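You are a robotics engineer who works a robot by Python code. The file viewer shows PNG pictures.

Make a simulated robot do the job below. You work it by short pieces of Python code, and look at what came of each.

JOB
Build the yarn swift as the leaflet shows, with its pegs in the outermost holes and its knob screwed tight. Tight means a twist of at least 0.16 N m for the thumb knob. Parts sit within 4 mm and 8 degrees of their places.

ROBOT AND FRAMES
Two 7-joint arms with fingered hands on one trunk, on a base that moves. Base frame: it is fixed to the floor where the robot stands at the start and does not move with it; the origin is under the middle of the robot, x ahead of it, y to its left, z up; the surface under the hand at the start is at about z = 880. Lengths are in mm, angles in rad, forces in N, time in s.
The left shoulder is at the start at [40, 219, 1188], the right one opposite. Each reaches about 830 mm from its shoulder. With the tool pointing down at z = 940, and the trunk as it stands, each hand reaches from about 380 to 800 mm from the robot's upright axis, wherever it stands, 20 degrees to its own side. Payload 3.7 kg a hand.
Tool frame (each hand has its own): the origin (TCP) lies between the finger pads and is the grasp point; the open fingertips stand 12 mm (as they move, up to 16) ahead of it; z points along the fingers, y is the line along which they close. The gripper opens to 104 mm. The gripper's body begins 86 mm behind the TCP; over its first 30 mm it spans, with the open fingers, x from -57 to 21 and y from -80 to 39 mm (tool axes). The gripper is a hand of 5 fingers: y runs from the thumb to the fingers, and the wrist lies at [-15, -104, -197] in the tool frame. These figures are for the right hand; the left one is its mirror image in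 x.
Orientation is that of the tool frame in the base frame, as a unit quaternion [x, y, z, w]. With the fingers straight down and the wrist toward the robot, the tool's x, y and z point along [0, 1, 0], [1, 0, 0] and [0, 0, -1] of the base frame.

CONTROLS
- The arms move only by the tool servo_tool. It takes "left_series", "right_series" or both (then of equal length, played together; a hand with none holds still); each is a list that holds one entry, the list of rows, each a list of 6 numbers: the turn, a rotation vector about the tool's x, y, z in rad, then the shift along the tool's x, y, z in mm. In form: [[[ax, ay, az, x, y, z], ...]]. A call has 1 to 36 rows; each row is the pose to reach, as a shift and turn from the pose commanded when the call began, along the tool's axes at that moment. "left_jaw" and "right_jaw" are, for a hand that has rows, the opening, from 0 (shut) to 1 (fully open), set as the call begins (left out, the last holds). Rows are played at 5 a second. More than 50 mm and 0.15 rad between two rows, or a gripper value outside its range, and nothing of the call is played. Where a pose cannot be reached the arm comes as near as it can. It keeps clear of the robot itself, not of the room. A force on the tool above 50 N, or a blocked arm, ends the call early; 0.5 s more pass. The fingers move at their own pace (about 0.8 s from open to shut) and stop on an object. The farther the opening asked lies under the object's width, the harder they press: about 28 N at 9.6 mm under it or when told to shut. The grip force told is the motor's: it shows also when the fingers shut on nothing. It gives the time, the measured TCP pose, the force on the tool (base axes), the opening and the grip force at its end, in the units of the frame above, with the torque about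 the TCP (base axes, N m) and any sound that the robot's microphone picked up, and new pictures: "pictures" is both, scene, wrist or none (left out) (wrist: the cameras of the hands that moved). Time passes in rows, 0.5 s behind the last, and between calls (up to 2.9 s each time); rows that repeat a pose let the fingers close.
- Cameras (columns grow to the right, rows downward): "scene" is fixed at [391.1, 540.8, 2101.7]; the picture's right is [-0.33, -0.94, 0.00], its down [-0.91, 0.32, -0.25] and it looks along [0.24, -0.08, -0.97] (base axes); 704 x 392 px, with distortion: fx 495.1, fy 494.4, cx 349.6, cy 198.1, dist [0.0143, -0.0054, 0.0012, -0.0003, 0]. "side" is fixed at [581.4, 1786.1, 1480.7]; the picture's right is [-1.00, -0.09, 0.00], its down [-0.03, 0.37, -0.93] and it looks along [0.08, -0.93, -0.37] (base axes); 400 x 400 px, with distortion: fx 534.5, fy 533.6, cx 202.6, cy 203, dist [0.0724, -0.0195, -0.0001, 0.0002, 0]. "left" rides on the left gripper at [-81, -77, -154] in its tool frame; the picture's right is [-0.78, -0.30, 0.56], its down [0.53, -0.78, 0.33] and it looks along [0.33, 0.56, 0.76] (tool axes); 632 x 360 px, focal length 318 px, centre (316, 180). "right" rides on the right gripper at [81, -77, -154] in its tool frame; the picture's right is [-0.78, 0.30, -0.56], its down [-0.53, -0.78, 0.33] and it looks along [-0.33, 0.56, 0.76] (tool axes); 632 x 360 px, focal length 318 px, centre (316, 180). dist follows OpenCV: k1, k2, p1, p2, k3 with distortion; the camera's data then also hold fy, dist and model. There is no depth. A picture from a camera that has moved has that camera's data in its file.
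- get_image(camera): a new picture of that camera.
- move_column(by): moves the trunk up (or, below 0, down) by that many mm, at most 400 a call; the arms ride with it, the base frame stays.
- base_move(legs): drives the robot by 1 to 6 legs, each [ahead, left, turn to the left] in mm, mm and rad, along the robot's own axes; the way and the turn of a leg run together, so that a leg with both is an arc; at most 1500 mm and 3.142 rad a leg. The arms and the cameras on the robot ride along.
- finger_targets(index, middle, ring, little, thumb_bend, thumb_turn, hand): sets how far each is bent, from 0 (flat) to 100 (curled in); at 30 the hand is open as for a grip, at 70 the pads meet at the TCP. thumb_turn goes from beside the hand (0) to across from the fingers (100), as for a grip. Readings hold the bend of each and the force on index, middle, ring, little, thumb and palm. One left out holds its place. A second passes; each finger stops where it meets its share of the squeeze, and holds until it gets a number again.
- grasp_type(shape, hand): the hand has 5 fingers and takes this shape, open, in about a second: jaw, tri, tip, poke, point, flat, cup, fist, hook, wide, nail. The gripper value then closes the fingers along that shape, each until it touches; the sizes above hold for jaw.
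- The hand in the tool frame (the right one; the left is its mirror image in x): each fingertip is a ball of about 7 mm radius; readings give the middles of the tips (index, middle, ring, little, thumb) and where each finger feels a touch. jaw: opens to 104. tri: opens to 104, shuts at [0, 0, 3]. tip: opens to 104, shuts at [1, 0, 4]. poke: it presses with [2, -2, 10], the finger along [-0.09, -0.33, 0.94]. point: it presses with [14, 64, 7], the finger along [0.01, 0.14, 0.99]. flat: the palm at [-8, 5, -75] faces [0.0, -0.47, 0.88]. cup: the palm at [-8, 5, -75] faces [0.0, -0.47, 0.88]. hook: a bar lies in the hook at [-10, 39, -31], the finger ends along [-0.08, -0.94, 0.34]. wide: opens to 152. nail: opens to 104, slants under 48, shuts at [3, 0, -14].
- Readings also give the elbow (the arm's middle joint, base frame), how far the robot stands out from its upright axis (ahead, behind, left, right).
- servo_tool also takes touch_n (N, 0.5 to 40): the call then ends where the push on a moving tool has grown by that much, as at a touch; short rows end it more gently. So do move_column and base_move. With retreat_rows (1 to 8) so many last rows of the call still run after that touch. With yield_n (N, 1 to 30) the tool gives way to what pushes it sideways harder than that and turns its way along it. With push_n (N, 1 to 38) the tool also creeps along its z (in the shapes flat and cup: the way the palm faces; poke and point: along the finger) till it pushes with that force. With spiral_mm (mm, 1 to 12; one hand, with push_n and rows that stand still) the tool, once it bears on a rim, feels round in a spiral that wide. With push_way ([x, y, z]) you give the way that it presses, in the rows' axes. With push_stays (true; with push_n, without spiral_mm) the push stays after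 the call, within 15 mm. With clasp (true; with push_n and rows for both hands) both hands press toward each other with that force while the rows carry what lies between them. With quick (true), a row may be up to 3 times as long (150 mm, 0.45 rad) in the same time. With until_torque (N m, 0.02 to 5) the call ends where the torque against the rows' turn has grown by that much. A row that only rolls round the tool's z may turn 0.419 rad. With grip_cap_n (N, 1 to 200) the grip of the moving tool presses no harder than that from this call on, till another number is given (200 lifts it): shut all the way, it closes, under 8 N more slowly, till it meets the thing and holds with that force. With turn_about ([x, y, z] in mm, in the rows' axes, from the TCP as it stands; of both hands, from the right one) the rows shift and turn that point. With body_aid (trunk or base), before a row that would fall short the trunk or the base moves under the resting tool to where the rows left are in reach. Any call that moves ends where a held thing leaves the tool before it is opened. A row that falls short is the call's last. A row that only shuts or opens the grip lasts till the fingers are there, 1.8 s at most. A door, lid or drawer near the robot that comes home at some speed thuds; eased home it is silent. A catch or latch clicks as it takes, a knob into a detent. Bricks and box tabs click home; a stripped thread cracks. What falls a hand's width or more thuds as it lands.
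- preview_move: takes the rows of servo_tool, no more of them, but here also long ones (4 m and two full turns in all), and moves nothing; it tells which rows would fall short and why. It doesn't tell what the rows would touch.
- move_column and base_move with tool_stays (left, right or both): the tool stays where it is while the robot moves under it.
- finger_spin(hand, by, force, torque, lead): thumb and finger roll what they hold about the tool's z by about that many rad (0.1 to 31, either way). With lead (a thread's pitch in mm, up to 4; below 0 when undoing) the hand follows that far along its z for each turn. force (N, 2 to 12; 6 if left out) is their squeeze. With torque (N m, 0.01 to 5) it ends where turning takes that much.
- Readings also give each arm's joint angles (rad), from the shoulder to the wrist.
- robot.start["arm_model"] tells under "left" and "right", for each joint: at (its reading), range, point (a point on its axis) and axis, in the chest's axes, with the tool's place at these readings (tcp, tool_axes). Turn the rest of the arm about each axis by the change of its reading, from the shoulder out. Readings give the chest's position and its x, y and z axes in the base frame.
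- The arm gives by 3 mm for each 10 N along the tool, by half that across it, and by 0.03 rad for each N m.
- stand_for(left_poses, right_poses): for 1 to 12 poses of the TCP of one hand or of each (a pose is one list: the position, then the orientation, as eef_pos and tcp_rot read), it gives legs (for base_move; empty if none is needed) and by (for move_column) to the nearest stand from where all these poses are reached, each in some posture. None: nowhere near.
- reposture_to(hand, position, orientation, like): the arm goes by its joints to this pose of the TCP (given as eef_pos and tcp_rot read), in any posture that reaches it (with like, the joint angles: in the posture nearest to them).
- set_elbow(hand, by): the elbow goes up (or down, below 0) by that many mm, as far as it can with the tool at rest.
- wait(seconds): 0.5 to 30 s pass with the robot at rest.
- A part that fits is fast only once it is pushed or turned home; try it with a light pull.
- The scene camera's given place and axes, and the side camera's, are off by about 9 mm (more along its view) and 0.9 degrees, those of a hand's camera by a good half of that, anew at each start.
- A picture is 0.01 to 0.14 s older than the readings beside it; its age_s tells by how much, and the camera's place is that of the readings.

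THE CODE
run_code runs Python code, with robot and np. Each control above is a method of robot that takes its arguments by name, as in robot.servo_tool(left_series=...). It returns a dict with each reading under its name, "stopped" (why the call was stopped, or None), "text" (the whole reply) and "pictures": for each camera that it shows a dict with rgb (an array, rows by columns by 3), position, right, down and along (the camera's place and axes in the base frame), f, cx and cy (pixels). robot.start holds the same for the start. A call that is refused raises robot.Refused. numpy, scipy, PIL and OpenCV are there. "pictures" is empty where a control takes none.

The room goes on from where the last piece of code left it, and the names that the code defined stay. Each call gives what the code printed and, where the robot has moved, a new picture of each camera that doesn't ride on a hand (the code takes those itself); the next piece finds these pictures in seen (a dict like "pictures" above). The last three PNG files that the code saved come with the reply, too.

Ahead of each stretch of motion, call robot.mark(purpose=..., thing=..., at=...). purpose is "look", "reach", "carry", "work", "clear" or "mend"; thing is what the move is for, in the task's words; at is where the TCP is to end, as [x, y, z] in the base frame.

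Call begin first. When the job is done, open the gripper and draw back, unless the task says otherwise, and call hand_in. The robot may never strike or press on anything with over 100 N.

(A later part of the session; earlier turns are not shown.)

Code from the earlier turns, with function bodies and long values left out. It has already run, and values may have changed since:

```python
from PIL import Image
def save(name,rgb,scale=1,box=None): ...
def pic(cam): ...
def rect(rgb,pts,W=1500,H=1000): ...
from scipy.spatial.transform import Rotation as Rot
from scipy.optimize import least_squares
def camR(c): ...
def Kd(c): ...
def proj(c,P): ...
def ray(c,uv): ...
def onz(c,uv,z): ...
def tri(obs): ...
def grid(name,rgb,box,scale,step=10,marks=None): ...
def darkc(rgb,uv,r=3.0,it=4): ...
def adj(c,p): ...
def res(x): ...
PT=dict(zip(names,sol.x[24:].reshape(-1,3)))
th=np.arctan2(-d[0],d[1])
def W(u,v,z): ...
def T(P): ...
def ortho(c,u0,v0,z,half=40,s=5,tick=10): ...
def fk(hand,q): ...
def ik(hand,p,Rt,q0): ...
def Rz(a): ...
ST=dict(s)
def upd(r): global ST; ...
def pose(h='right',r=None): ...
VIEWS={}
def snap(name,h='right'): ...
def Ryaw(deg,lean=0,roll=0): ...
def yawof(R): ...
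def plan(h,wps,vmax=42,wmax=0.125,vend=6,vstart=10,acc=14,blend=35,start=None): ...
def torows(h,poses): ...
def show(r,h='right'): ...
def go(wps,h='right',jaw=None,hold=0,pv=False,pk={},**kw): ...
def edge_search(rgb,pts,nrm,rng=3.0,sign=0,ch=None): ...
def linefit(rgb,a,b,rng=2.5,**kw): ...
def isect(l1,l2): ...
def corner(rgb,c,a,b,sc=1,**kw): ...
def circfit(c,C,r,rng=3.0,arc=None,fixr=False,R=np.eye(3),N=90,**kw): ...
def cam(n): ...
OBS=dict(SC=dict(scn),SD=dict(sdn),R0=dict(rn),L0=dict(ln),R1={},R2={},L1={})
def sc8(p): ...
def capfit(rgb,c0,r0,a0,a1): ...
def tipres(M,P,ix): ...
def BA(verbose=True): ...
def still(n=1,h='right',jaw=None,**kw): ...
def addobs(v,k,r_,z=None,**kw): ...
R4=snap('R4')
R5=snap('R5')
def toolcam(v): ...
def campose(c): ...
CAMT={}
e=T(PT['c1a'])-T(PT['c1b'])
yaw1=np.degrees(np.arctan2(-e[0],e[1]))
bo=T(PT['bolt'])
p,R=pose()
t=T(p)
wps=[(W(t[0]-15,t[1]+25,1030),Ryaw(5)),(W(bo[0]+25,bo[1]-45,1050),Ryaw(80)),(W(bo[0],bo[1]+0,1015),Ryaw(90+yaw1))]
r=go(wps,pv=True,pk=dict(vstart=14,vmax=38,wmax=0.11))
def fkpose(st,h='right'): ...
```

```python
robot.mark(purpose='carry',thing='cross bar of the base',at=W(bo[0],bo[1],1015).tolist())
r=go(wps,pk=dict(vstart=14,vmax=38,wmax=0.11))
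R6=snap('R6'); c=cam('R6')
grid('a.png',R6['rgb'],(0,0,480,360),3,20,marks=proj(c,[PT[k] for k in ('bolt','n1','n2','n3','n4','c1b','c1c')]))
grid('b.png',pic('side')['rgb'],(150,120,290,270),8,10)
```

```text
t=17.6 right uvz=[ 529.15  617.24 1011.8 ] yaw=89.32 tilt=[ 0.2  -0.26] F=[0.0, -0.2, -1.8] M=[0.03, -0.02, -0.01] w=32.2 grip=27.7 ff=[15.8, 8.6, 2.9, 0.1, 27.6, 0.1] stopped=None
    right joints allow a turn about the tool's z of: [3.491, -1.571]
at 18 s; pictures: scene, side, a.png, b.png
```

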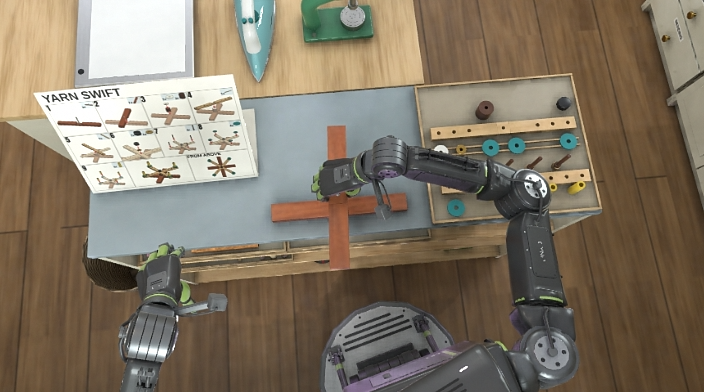

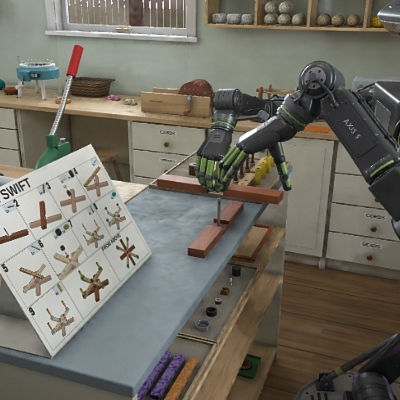

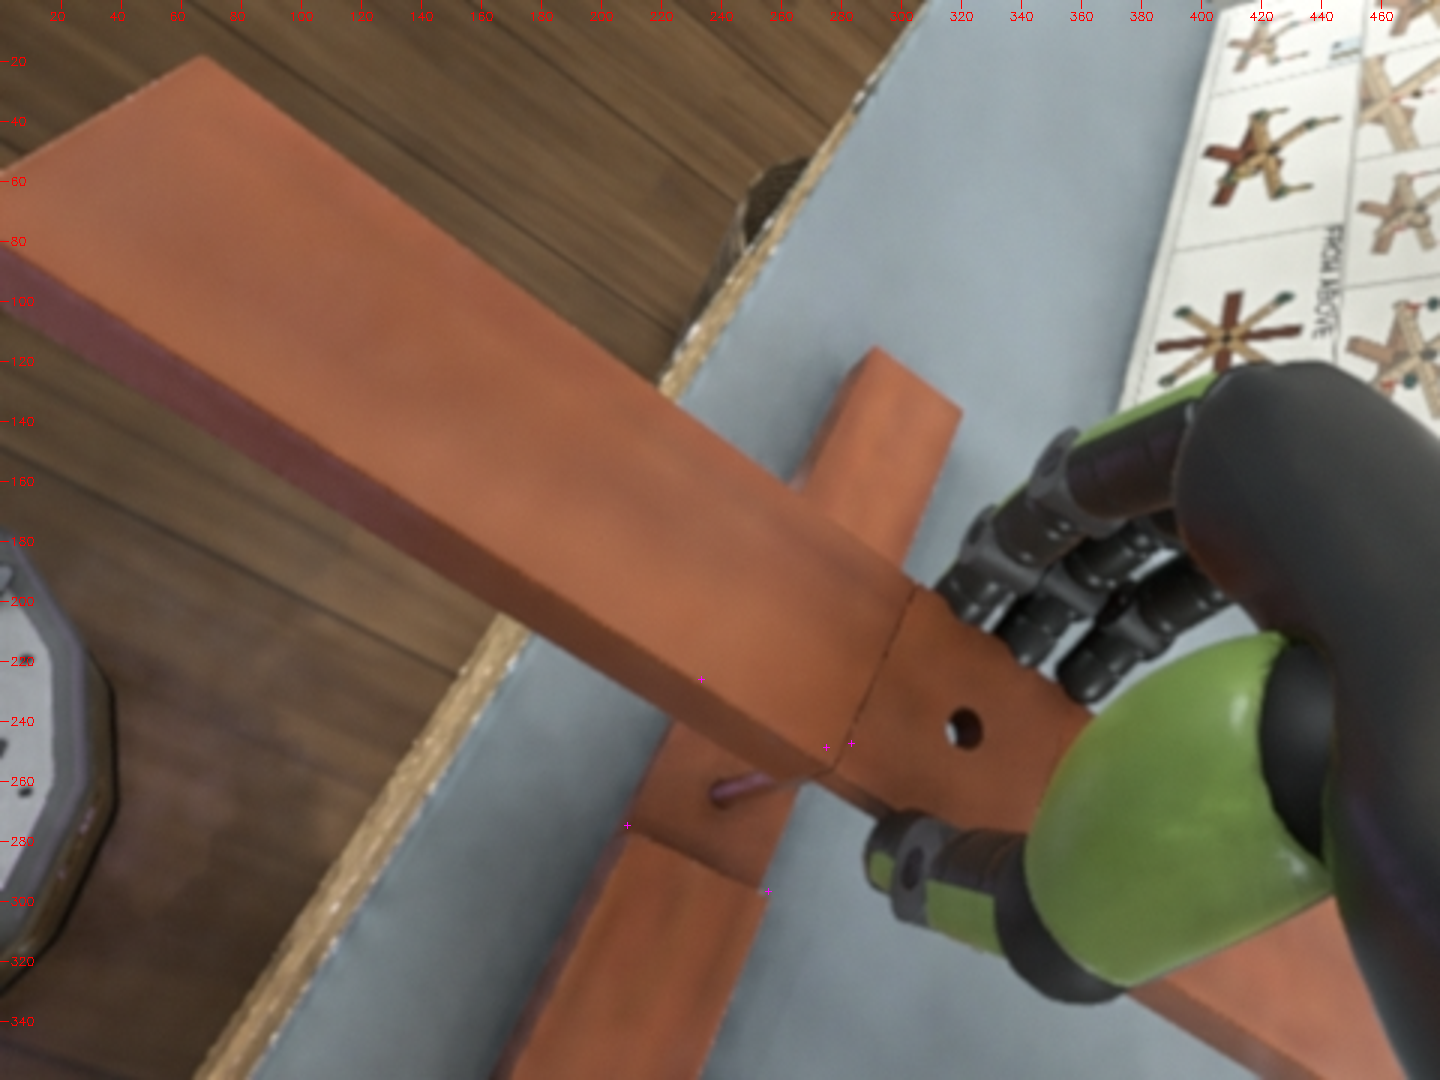

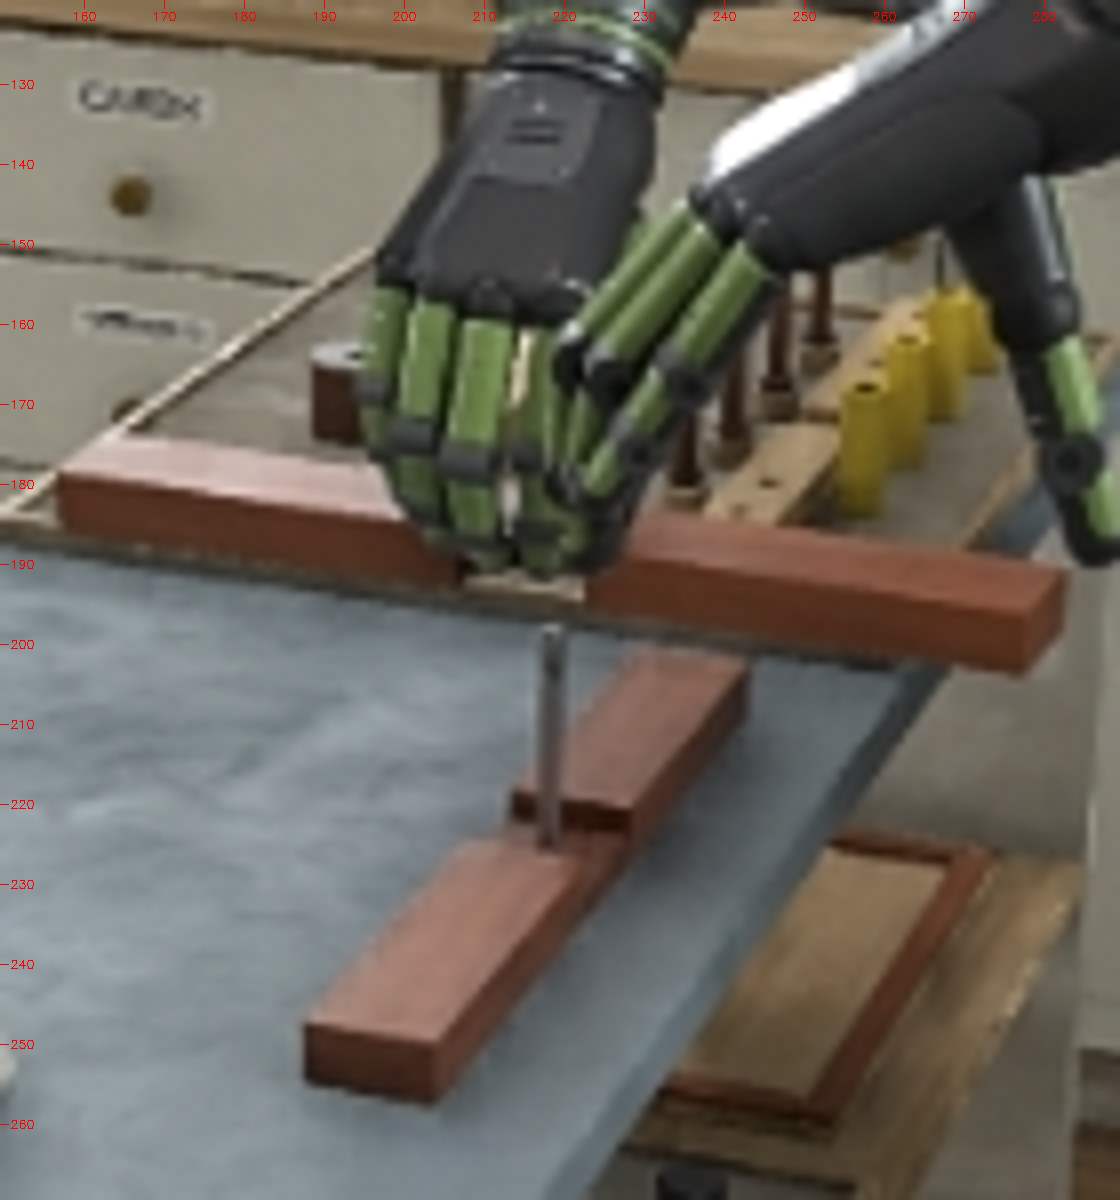

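```python
def seg(a,b,n=None):
    a=np.array(a,float);b=np.array(b,float); L=np.linalg.norm(b-a); n=n or max(6,int(L/2))
    return a+(b-a)*np.linspace(0,1,n)[:,None],np.tile((b-a)/L,(n,1))
def arc(C,r,a0=0,a1=360,n=None):
    n=n or max(8,int((a1-a0)/6)); an=np.radians(np.linspace(a0,a1,n,endpoint=False))
    return np.array(C,float)+r*np.c_[np.cos(an),np.sin(an),0*an],np.c_[-np.sin(an),np.cos(an),0*an]
def fitrigid(items,p,R,sig=(20,20,20,.2,.2,.2),rngs=(5,3,2,1.5,1.5),draw=None,box=None,sc=3):
    """items: (camera,(pts,tangents)[,kw]); pose p,R of the object; prior sig on world shift and turn"""
    p=np.array(p,float); x=np.zeros(6); sig=np.array(sig,float)
    def tf(x,X): return p+x[:3]+X@(Rot.from_rotvec(x[3:]).as_matrix()@R).T
    for rng in rngs:
        data=[]
        for it in items:
            c,(X,Tn)=it[0],it[1]; kw=it[2] if len(it)>2 else {}
            a=proj(c,tf(x,X)); t=proj(c,tf(x,X+0.01*Tn))-a; t/=np.linalg.norm(t,axis=1)[:,None]; n=np.c_[t[:,1],-t[:,0]]
            q,w,ok=edge_search(c['rgb'],a,n,rng,**kw); ok&=w>0.3*np.percentile(w,70)
            data.append((c,X[ok],q[ok],n[ok]))
        def f(x): return np.concatenate([((proj(c,tf(x,X))-q)*n).sum(1)/0.5 for c,X,q,n in data if len(X)])
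        def g(x):
            r=f(x); return np.r_[np.sign(r)*np.sqrt(np.log1p(r*r)),x/sig]
        so=least_squares(g,x,x_scale=[1,1,1,.01,.01,.01]); x=so.x
    sd=np.sqrt(np.diag(np.linalg.inv(so.jac.T@so.jac)))
    errs=[round(float(np.median(((proj(c,tf(x,X))-q)*n).sum(1))),2) if len(X) else None for c,X,q,n in data]
    Rn=Rot.from_rotvec(x[3:]).as_matrix()@R
    if draw:
        c0=items[0][0]; grid(draw,c0['rgb'],box or (0,0,480,360),sc,20,marks=np.vstack([proj(c0,tf(x,it[1][0][::3])) for it in items if it[0] is c0]))
    return p+x[:3],Rn,np.r_[sd[:3],np.degrees(sd[3:])],errs
RT=Rz(th)
def ang(R): return np.degrees(Rot.from_matrix(RT.T@R).as_euler('xyz'))
# object frames: x=u, y=v, z up, origin on top at the hole
c6=cam('R6'); sd6=cam(dict(pic('side'),hand='side')); sc6=cam(dict(pic('scene'),hand='scene'))
def bar_items(c):
    return [(c,seg((-160,22,0),(-28,22,0))),(c,seg((-125,-22,0),(-28,-22,0))),(c,seg((-120,-22,-22),(-30,-22,-22))),(c,seg((-170,-3,0),(-170,19,0))),(c,arc((0,0,0),4.2,n=50)),(c,seg((90,-22,0),(150,-22,0)))]
h0=onz(c6,(321,242),1014)
pb,Rb,sdv,er=fitrigid(bar_items(c6),h0,RT,draw='a.png',rngs=(8,5,3,2,1.5))
print(T(pb),ang(Rb),sdv,er)
ext=[(sd6,seg((40,22,-22),(165,22,-22))),(sd6,seg((-165,22,-22),(-30,22,-22))),(sd6,seg((-165,22,0),(-50,22,0))),(sd6,seg((60,22,0),(165,22,0))),(sc6,seg((80,22,0),(165,22,0))),(sc6,seg((90,-22,0),(165,-22,0))),(sc6,seg((170,-18,0),(170,18,0)))]
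pb2,Rb2,sdv,er=fitrigid(bar_items(c6)+ext,pb,Rb,rngs=(2,1.5,1.5))
print(T(pb2),ang(Rb2),sdv,er)
base_items=[(c6,seg((22,-100,0),(22,-25,0))),(c6,seg((-22,-100,0),(-22,-25,0))),(c6,seg((-19,-22.4,0),(19,-22.4,0))),(c6,seg((-19,170,0),(19,170,0))),(c6,seg((22,110,0),(22,165,0))),(c6,seg((-22,125,0),(-22,165,0)))]
p1,R1_,sdv,er=fitrigid(base_items,W(529.2,616,902),RT,sig=(20,20,0.3,.001,.001,.1),draw='b.png',rngs=(3,2,1.5))
print(T(p1),ang(R1_),sdv,er)
def tcpc(v):
    c=VIEWS[v]; Rc=campose(c); return c['position']-Rc@np.array([81 if c['hand']=='right' else -81,-77,-154]),Rc
tc,Rc=tcpc('R6'); print('tcp',T(tc),yawof(Rc),'hole in tool',Rc.T@(pb-tc),ST['right_fingertips'],ST['right_bend'])
```

```text
[544.36 622.39 996.67] [ 8.18 14.45  5.59] [0.13 0.09 0.21 0.33 0.19 0.09] [0.04, 0.29, -0.2, -0.16, 0.17, -0.05]
[543.82 622.05 997.49] [ 7.74 13.65  5.07] [0.09 0.07 0.13 0.29 0.08 0.07] [0.07, 0.1, -0.38, -0.21, 0.12, -0.15, -0.15, -0.2, -0.11, 0.26, -0.13, 0.4, -0.11]
[530.94 614.75 901.65] [-0.02  0.02 -0.07] [0.1  0.11 0.22 0.05 0.06 0.04] [-0.18, 0.09, 0.06, -0.01, -0.14, 0.61]
tcp [ 530.04  617.1  1012.63] 89.34228047671296 hole in tool [-14.19   5.55  16.  ] [[6.2, 25.2, 3.7], [-10.7, 24.9, 5.0], [-26.8, 25.6, 0.1], [-43.5, 20.7, -12.1], [0.1, -26.9, 3.1]] [55.0, 56.0, 57.0, 61.0, 55.0, 100.0]
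at 18 s; pictures: a.png, b.png
```

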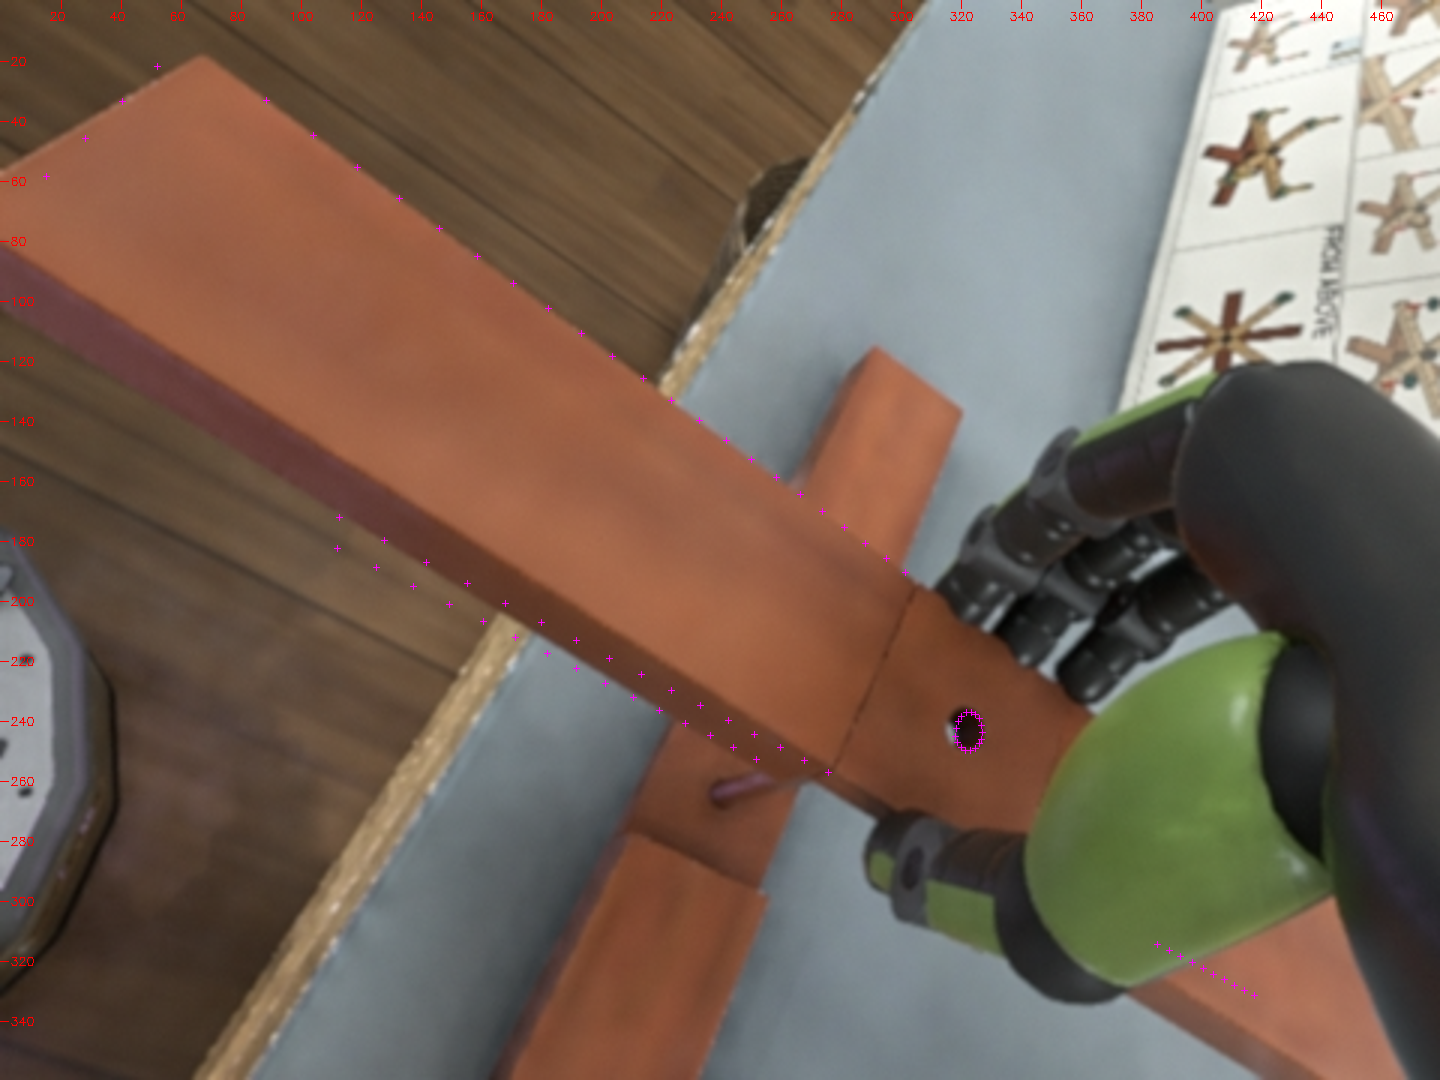

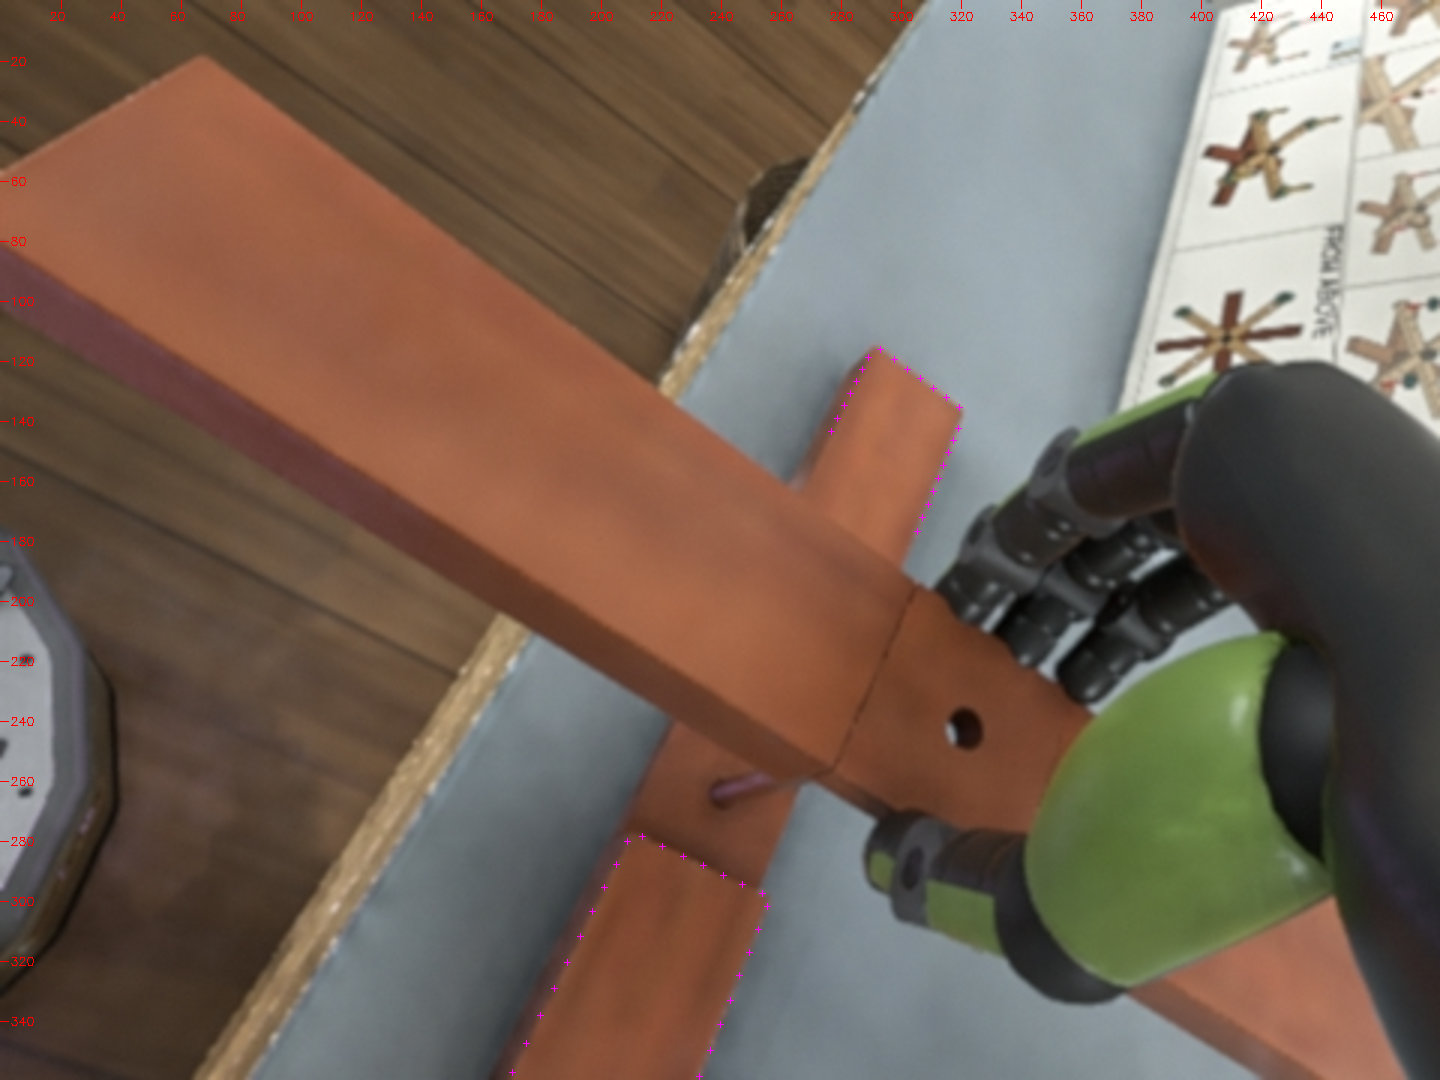

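```python
def pnp(items,p,R,sig=(20,20,20,.1,.1,.2)):
    def f(x):
        Rn=Rot.from_rotvec(x[3:]).as_matrix()@R
        return np.r_[np.concatenate([proj(c,p+x[:3]+Rn@np.array(X,float))[0]-np.array(uv) for c,X,uv in items]),x/np.array(sig)]
    so=least_squares(f,np.zeros(6),x_scale=[1,1,1,.01,.01,.01]); x=so.x
    return p+x[:3],Rot.from_rotvec(x[3:]).as_matrix()@R,so.fun[:-6]
pb,Rb,e=pnp([(c6,(0,0,0),(321,242.3)),(c6,(-170,22,0),(67.5,17.5)),(c6,(-22.4,22,0),(305,194.5)),(c6,(-22.4,-22,0),(277,255)),
  (sd6,(170,22,0),(156.5,178.5)),(sd6,(170,22,-22),(156.7,185.3)),(sd6,(-170,22,0),(277.5,196)),(sd6,(-170,22,-22),(277,203.3))],h0,RT)
print(T(pb),ang(Rb),e)
pb1,Rb1,sdv,er=fitrigid(bar_items(c6),pb,Rb,draw='a.png',rngs=(3,2,1.5,1.5))
print(T(pb1),ang(Rb1),sdv,er)
pb2,Rb2,sdv,er=fitrigid(bar_items(c6)+ext,pb1,Rb1,rngs=(2,1.5,1.5))
print(T(pb2),ang(Rb2),sdv,er)
print('hole in tool',Rc.T@(pb1-tc))
for v in ('R3','R4','R5'):
    c=cam(v); tcv,Rv=tcpc(v); 
    pv_,Rv_,sdv,er=fitrigid(bar_items(c),tcv+Rv@np.array([-5,0,-3.3]),Rv@Rc.T@RT,rngs=(5,3,2,1.5))
    print(v,'hole in tool',Rv.T@(pv_-tcv),ang(Rv_),T(pv_),er)
```

```text
[ 534.63  615.02 1011.91] [-3.14  0.62 -3.88] [-0.07  0.21  0.08 -0.13 -0.26 -0.92  0.3   0.76 -0.2  -0.3   0.08  0.39 -0.03 -0.    0.16  0.79]
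[ 535.49  615.71 1011.05] [-1.68  1.17 -3.35] [0.22 0.1  0.35 0.16 0.22 0.1 ] [0.18, -0.01, -1.12, -0.16, -0.04, 0.02]
[ 535.78  615.99 1010.69] [-0.5   0.5  -3.59] [0.1  0.04 0.1  0.13 0.07 0.03] [0.23, -0.07, -0.21, -2.75, -0.16, 0.01, 0.08, 0.32, 0.1, 0.1, -0.03, -0.24, -1.13]
hole in tool [-5.45 -1.32  1.62]
R3 hole in tool [-6.08 -0.43 -2.28] [  0.34   0.68 -89.82] [804.63 169.71 908.81] [0.18, -0.03, -0.34, -0.2, -0.11, -0.08]
R4 hole in tool [-7.02 -0.35 -1.02] [  0.79   1.86 -91.29] [804.68 168.84 907.33] [-0.04, 0.08, 0.08, 0.05, 0.2, -0.13]
R5 hole in tool [-5.77 -1.04 -2.19] [  0.49  -0.97 -92.73] [804.17 168.51 954.58] [0.14, -0.03, -0.04, -0.36, -0.04, -0.12]
at 18 s; pictures: a.png
```

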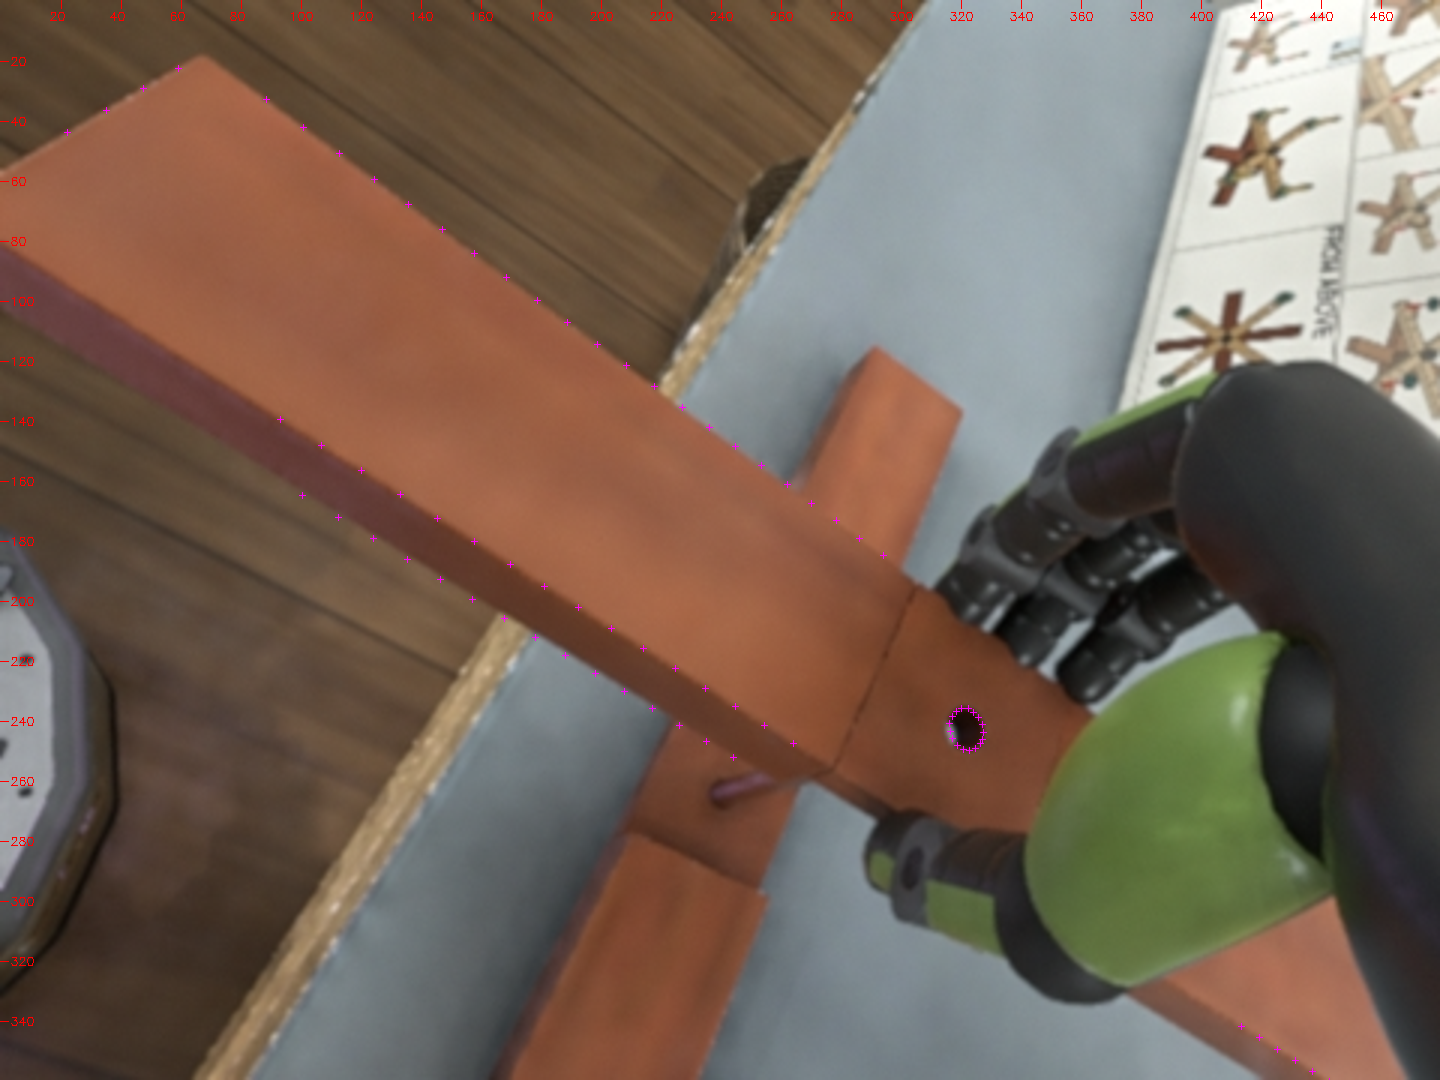

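```python
def shifted(pobj,Robj,pdes,Rdes,h='right'):
    p,R=pose(h); D=Rdes@Robj.T
    return pdes+D@(p-pobj),D@R
po=(pb1+pb2)/2; Ro=RT@Rot.from_euler('xyz',[-1.0,0.6,-3.5],degrees=True).as_matrix()
Rd=RT@Rz(np.radians(-0.1))
w1=shifted(po,Ro,W(530.9,614.8,992),Rd); w2=shifted(po,Ro,W(530.9,614.8,968),Rd)
robot.mark(purpose='carry',thing='cross bar of the base',at=w2[0].tolist())
r=go([w1,w2],touch_n=2.5,pk=dict(vmax=5,wmax=0.02,vend=3,vstart=4,blend=4))
R7=snap('R7'); grid('a.png',R7['rgb'],(0,0,480,360),3,20)
```

```text
t=19.8 right uvz=[525.16 615.09 983.7 ] yaw=92.78 tilt=[-0.55 -0.87] F=[0.2, 0.0, -1.3] M=[0.02, -0.02, -0.01] w=32.5 grip=28.6 ff=[16.5, 7.7, 2.5, 0.1, 26.5, 0.1] stopped=stopped in row 9 (right hand): the force on the tool changed by as much as was asked; the commanded pose now lies on the row's line, as far along as the tool got
    right joints allow a turn about the tool's z of: [3.316, -2.443] | stopped in row 9 (right hand): the force on the tool changed by as much as was asked; the commanded pose now lies on the row's line, as far along as the tool got
at 20 s; pictures: scene, side, a.png
```

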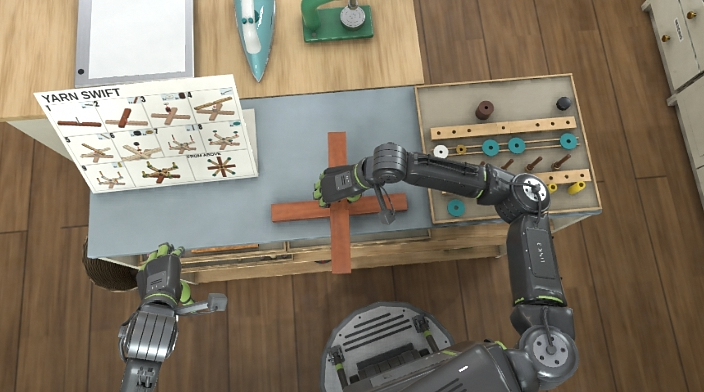

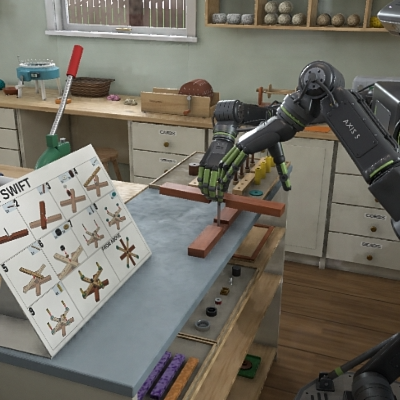

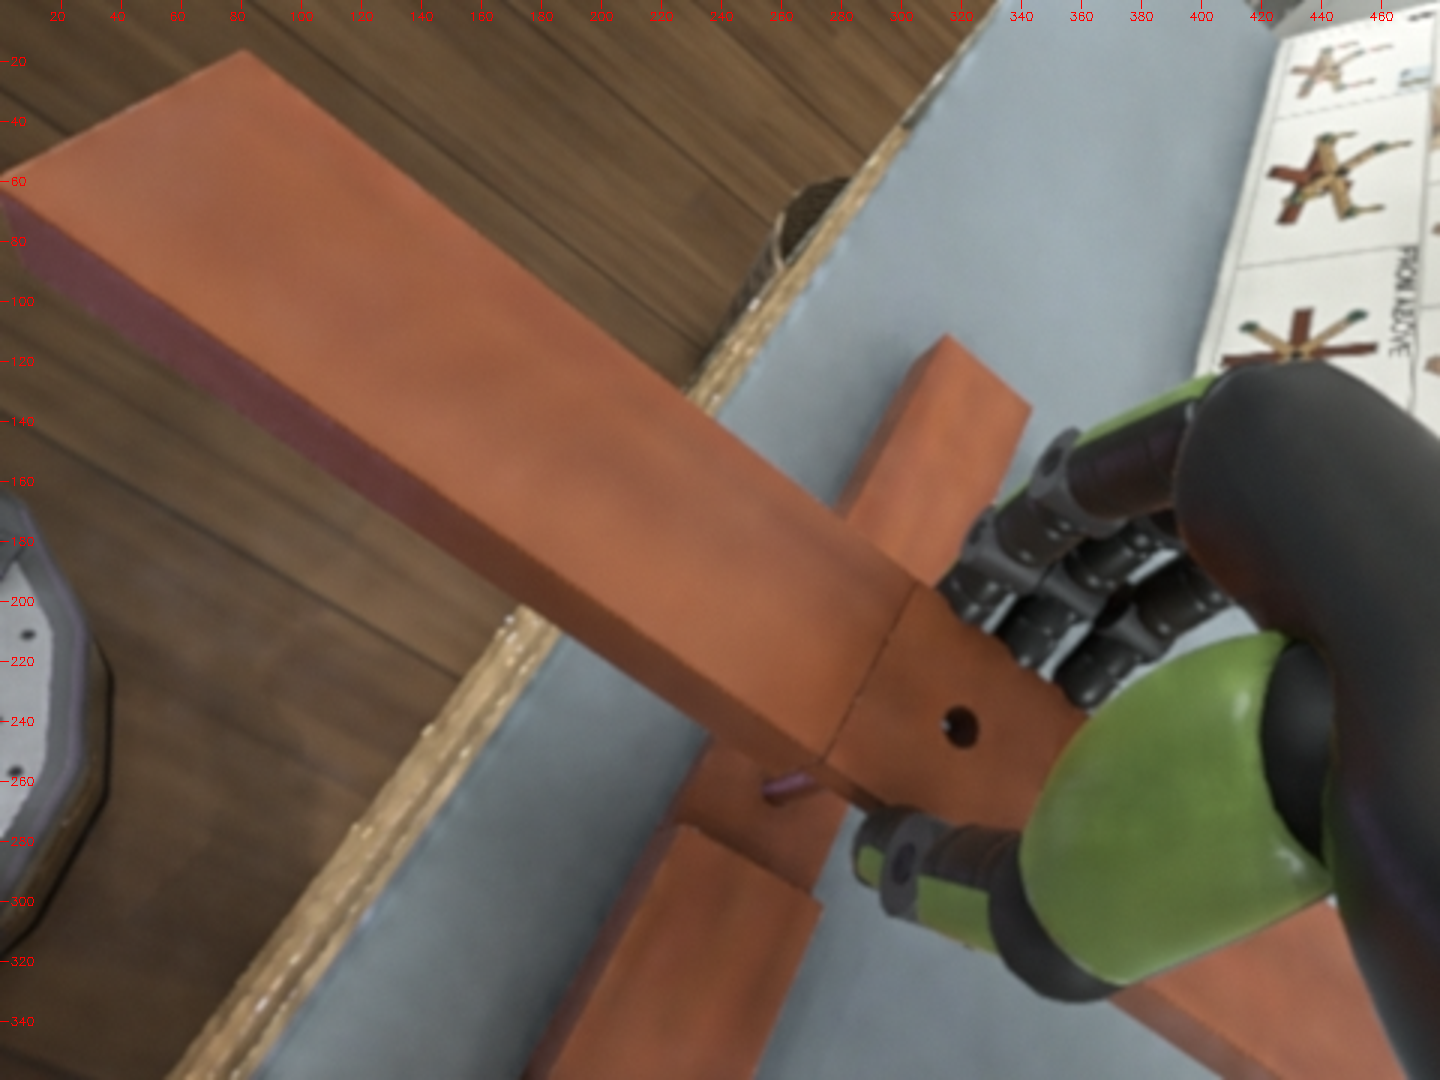

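```python
def fixed():
    return cam(dict(pic('side'),hand='side')),cam(dict(pic('scene'),hand='scene'))
def bar_ext(sd,sc):
    return [(sd,seg((40,22,-22),(165,22,-22))),(sd,seg((-165,22,-22),(-30,22,-22))),(sd,seg((-165,22,0),(-50,22,0))),(sd,seg((60,22,0),(165,22,0))),(sc,seg((80,22,0),(165,22,0))),(sc,seg((90,-22,0),(165,-22,0)))]
def base_it(c):
    return [(c,seg((22,-80,0),(22,-25,0))),(c,seg((-22,-80,0),(-22,-25,0))),(c,seg((-19,-22.4,0),(19,-22.4,0))),(c,seg((-19,170,0),(19,170,0))),(c,seg((22,120,0),(22,165,0))),(c,seg((-22,110,0),(-22,165,0)))]
c7=cam('R7'); sd7,sc7=fixed()
pb,Rb,e=pnp([(c7,(0,0,0),(319.8,242)),(c7,(-170,22,0),(80.5,15.5)),(c7,(-170,-22,0),(-1.5,59.5)),(c7,(-22.4,22,0),(305.5,194)),(c7,(-22.4,-22,0),(273.5,253.5))],W(531,615,982),RT)
print(T(pb),ang(Rb),e)
pb1,Rb1,sdv,er=fitrigid(bar_items(c7)[:5],pb,Rb,rngs=(3,2,1.5,1.5)); print(T(pb1),ang(Rb1),sdv,er)
pb2,Rb2,sdv,er=fitrigid(bar_items(c7)[:5]+bar_ext(sd7,sc7),pb1,Rb1,rngs=(2,1.5,1.5),draw='a.png'); print(T(pb2),ang(Rb2),sdv,er)
print('hole underside',T(pb2+Rb2@[0,0,-11]))
p1,R1_,sdv,er=fitrigid(base_it(c7),W(530.5,615,902),RT,sig=(20,20,0.3,.001,.001,.1),rngs=(3,2,1.5)); print('base',T(p1),ang(R1_),sdv,er)
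grid('b.png',sd7['rgb'],(150,160,290,240),10,10,marks=proj(sd7,[pb2+Rb2@np.array(x) for x in [(170,22,0),(170,22,-22),(-170,22,0),(-170,22,-22),(22,22,-22),(-22,22,-22)]]))
```

```text
[529.8  615.16 980.86] [ 0.28 -0.86 -3.01] [-0.67  0.37  1.6   0.04 -1.22  0.42  0.03 -0.86  0.42 -0.19]
[530.13 615.67 981.07] [-0.54 -0.6  -2.58] [0.36 0.21 0.55 0.18 0.32 0.2 ] [0.13, -0.0, -1.16, -0.18, 0.1]
[529.17 614.83 982.98] [-0.32 -1.71 -3.11] [0.06 0.05 0.08 0.16 0.06 0.03] [0.23, -0.09, -1.1, -0.04, -0.1, 0.18, 0.28, -0.09, -0.0, -0.1, -0.24]
hole underside [529.49 614.75 971.98]
base [532.47 615.51 901.38] [-0.01  0.04 -0.19] [0.11 0.1  0.22 0.05 0.06 0.04] [-0.43, 0.17, -0.02, 0.01, -0.42, 0.32]
at 20 s; pictures: a.png, b.png
```

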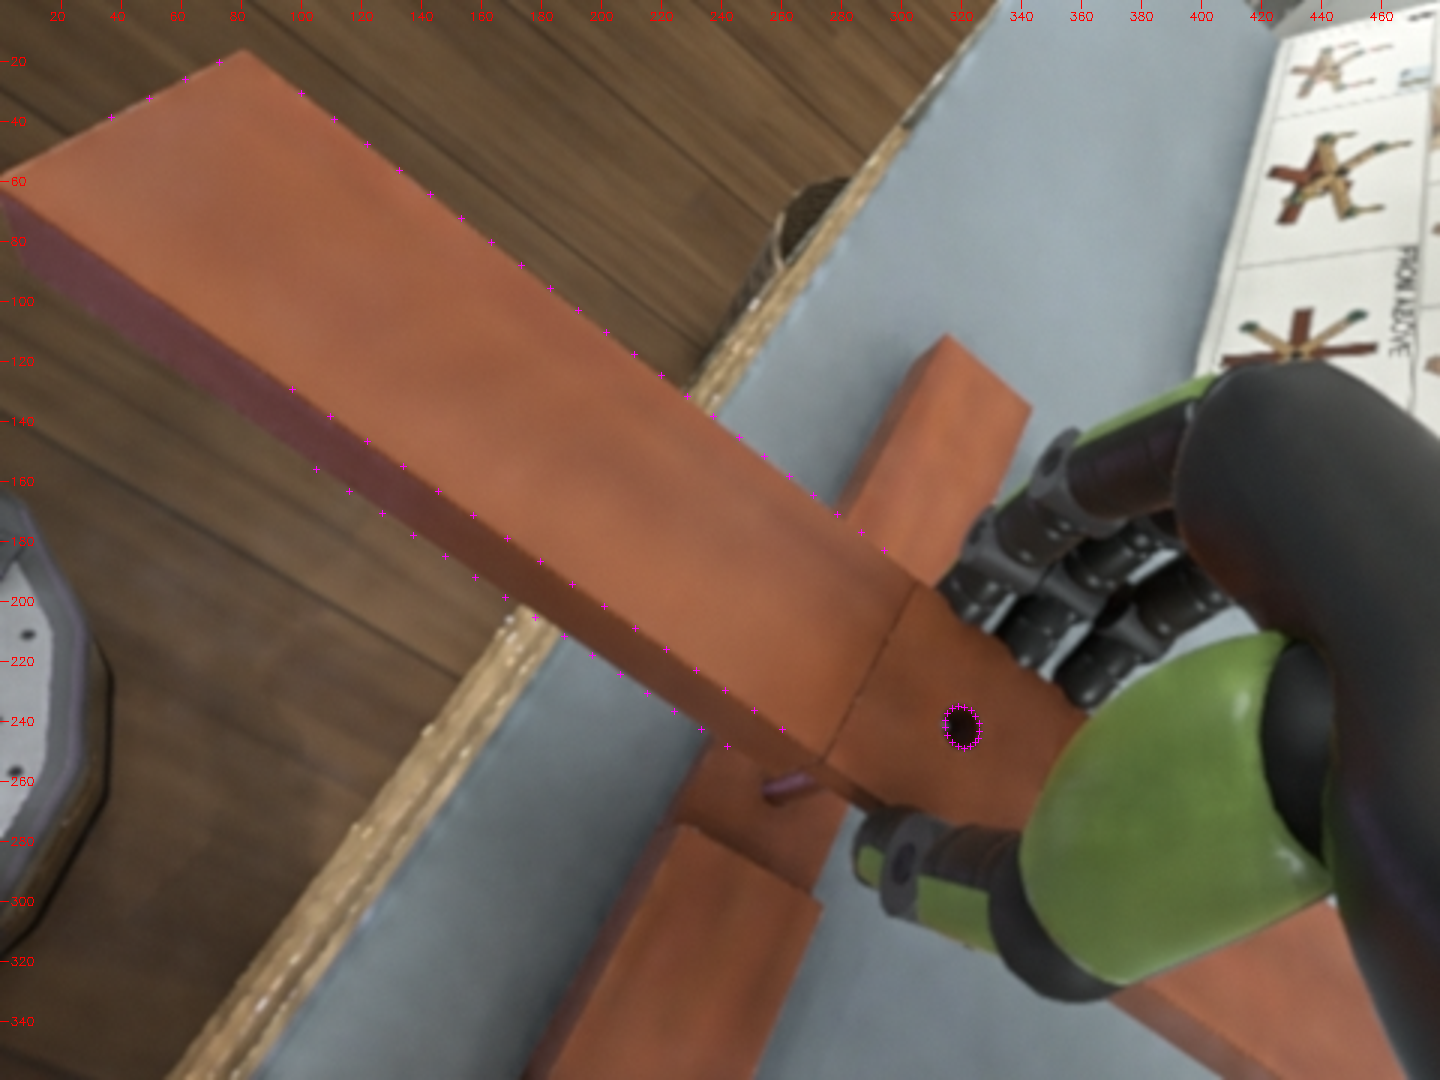

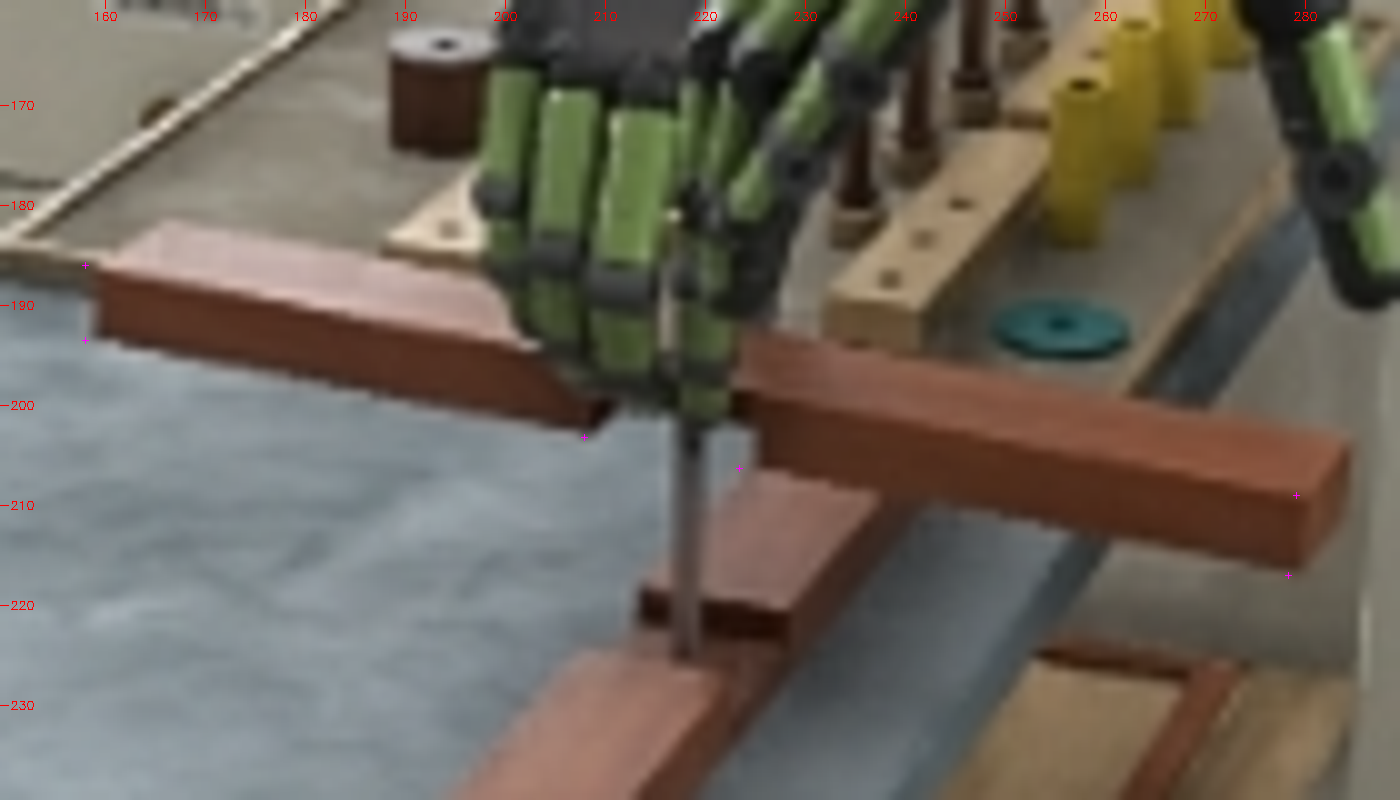

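```python
po=pb2+Rb2@[0,0,-11]; Ro=RT@Rot.from_euler('xyz',[-0.3,-1.5,-3.0],degrees=True).as_matrix()
w0=shifted(po,Ro,po+[0,0,2],Ro)
w1=shifted(po,Ro,W(532.3,615.5,974),Rd); w2=shifted(po,Ro,W(532.3,615.5,955),Rd)
r=go([w0,w1,w2],touch_n=3,pk=dict(vmax=3,wmax=0.015,vend=3,vstart=2,blend=1))
R8=snap('R8'); grid('a.png',R8['rgb'],(0,0,480,360),3,20); print(r['right_fingertips'])
```

```text
t=22.4 right uvz=[526.92 616.67 968.  ] yaw=95.75 tilt=[-1.45  0.57] F=[-0.9, -0.4, -1.5] M=[0.01, 0.01, 0.02] w=32.2 grip=28.2 ff=[16.2, 8.1, 3.0, 0.0, 27.6, 0.1] stopped=None
    right joints allow a turn about the tool's z of: [3.491, -2.269]
[[6.2, 25.2, 3.7], [-10.7, 24.9, 5.0], [-26.8, 24.2, 0.2], [-43.5, 20.7, -12.1], [1.0, -26.2, 3.3]]
at 22 s; pictures: scene, side, a.png
```

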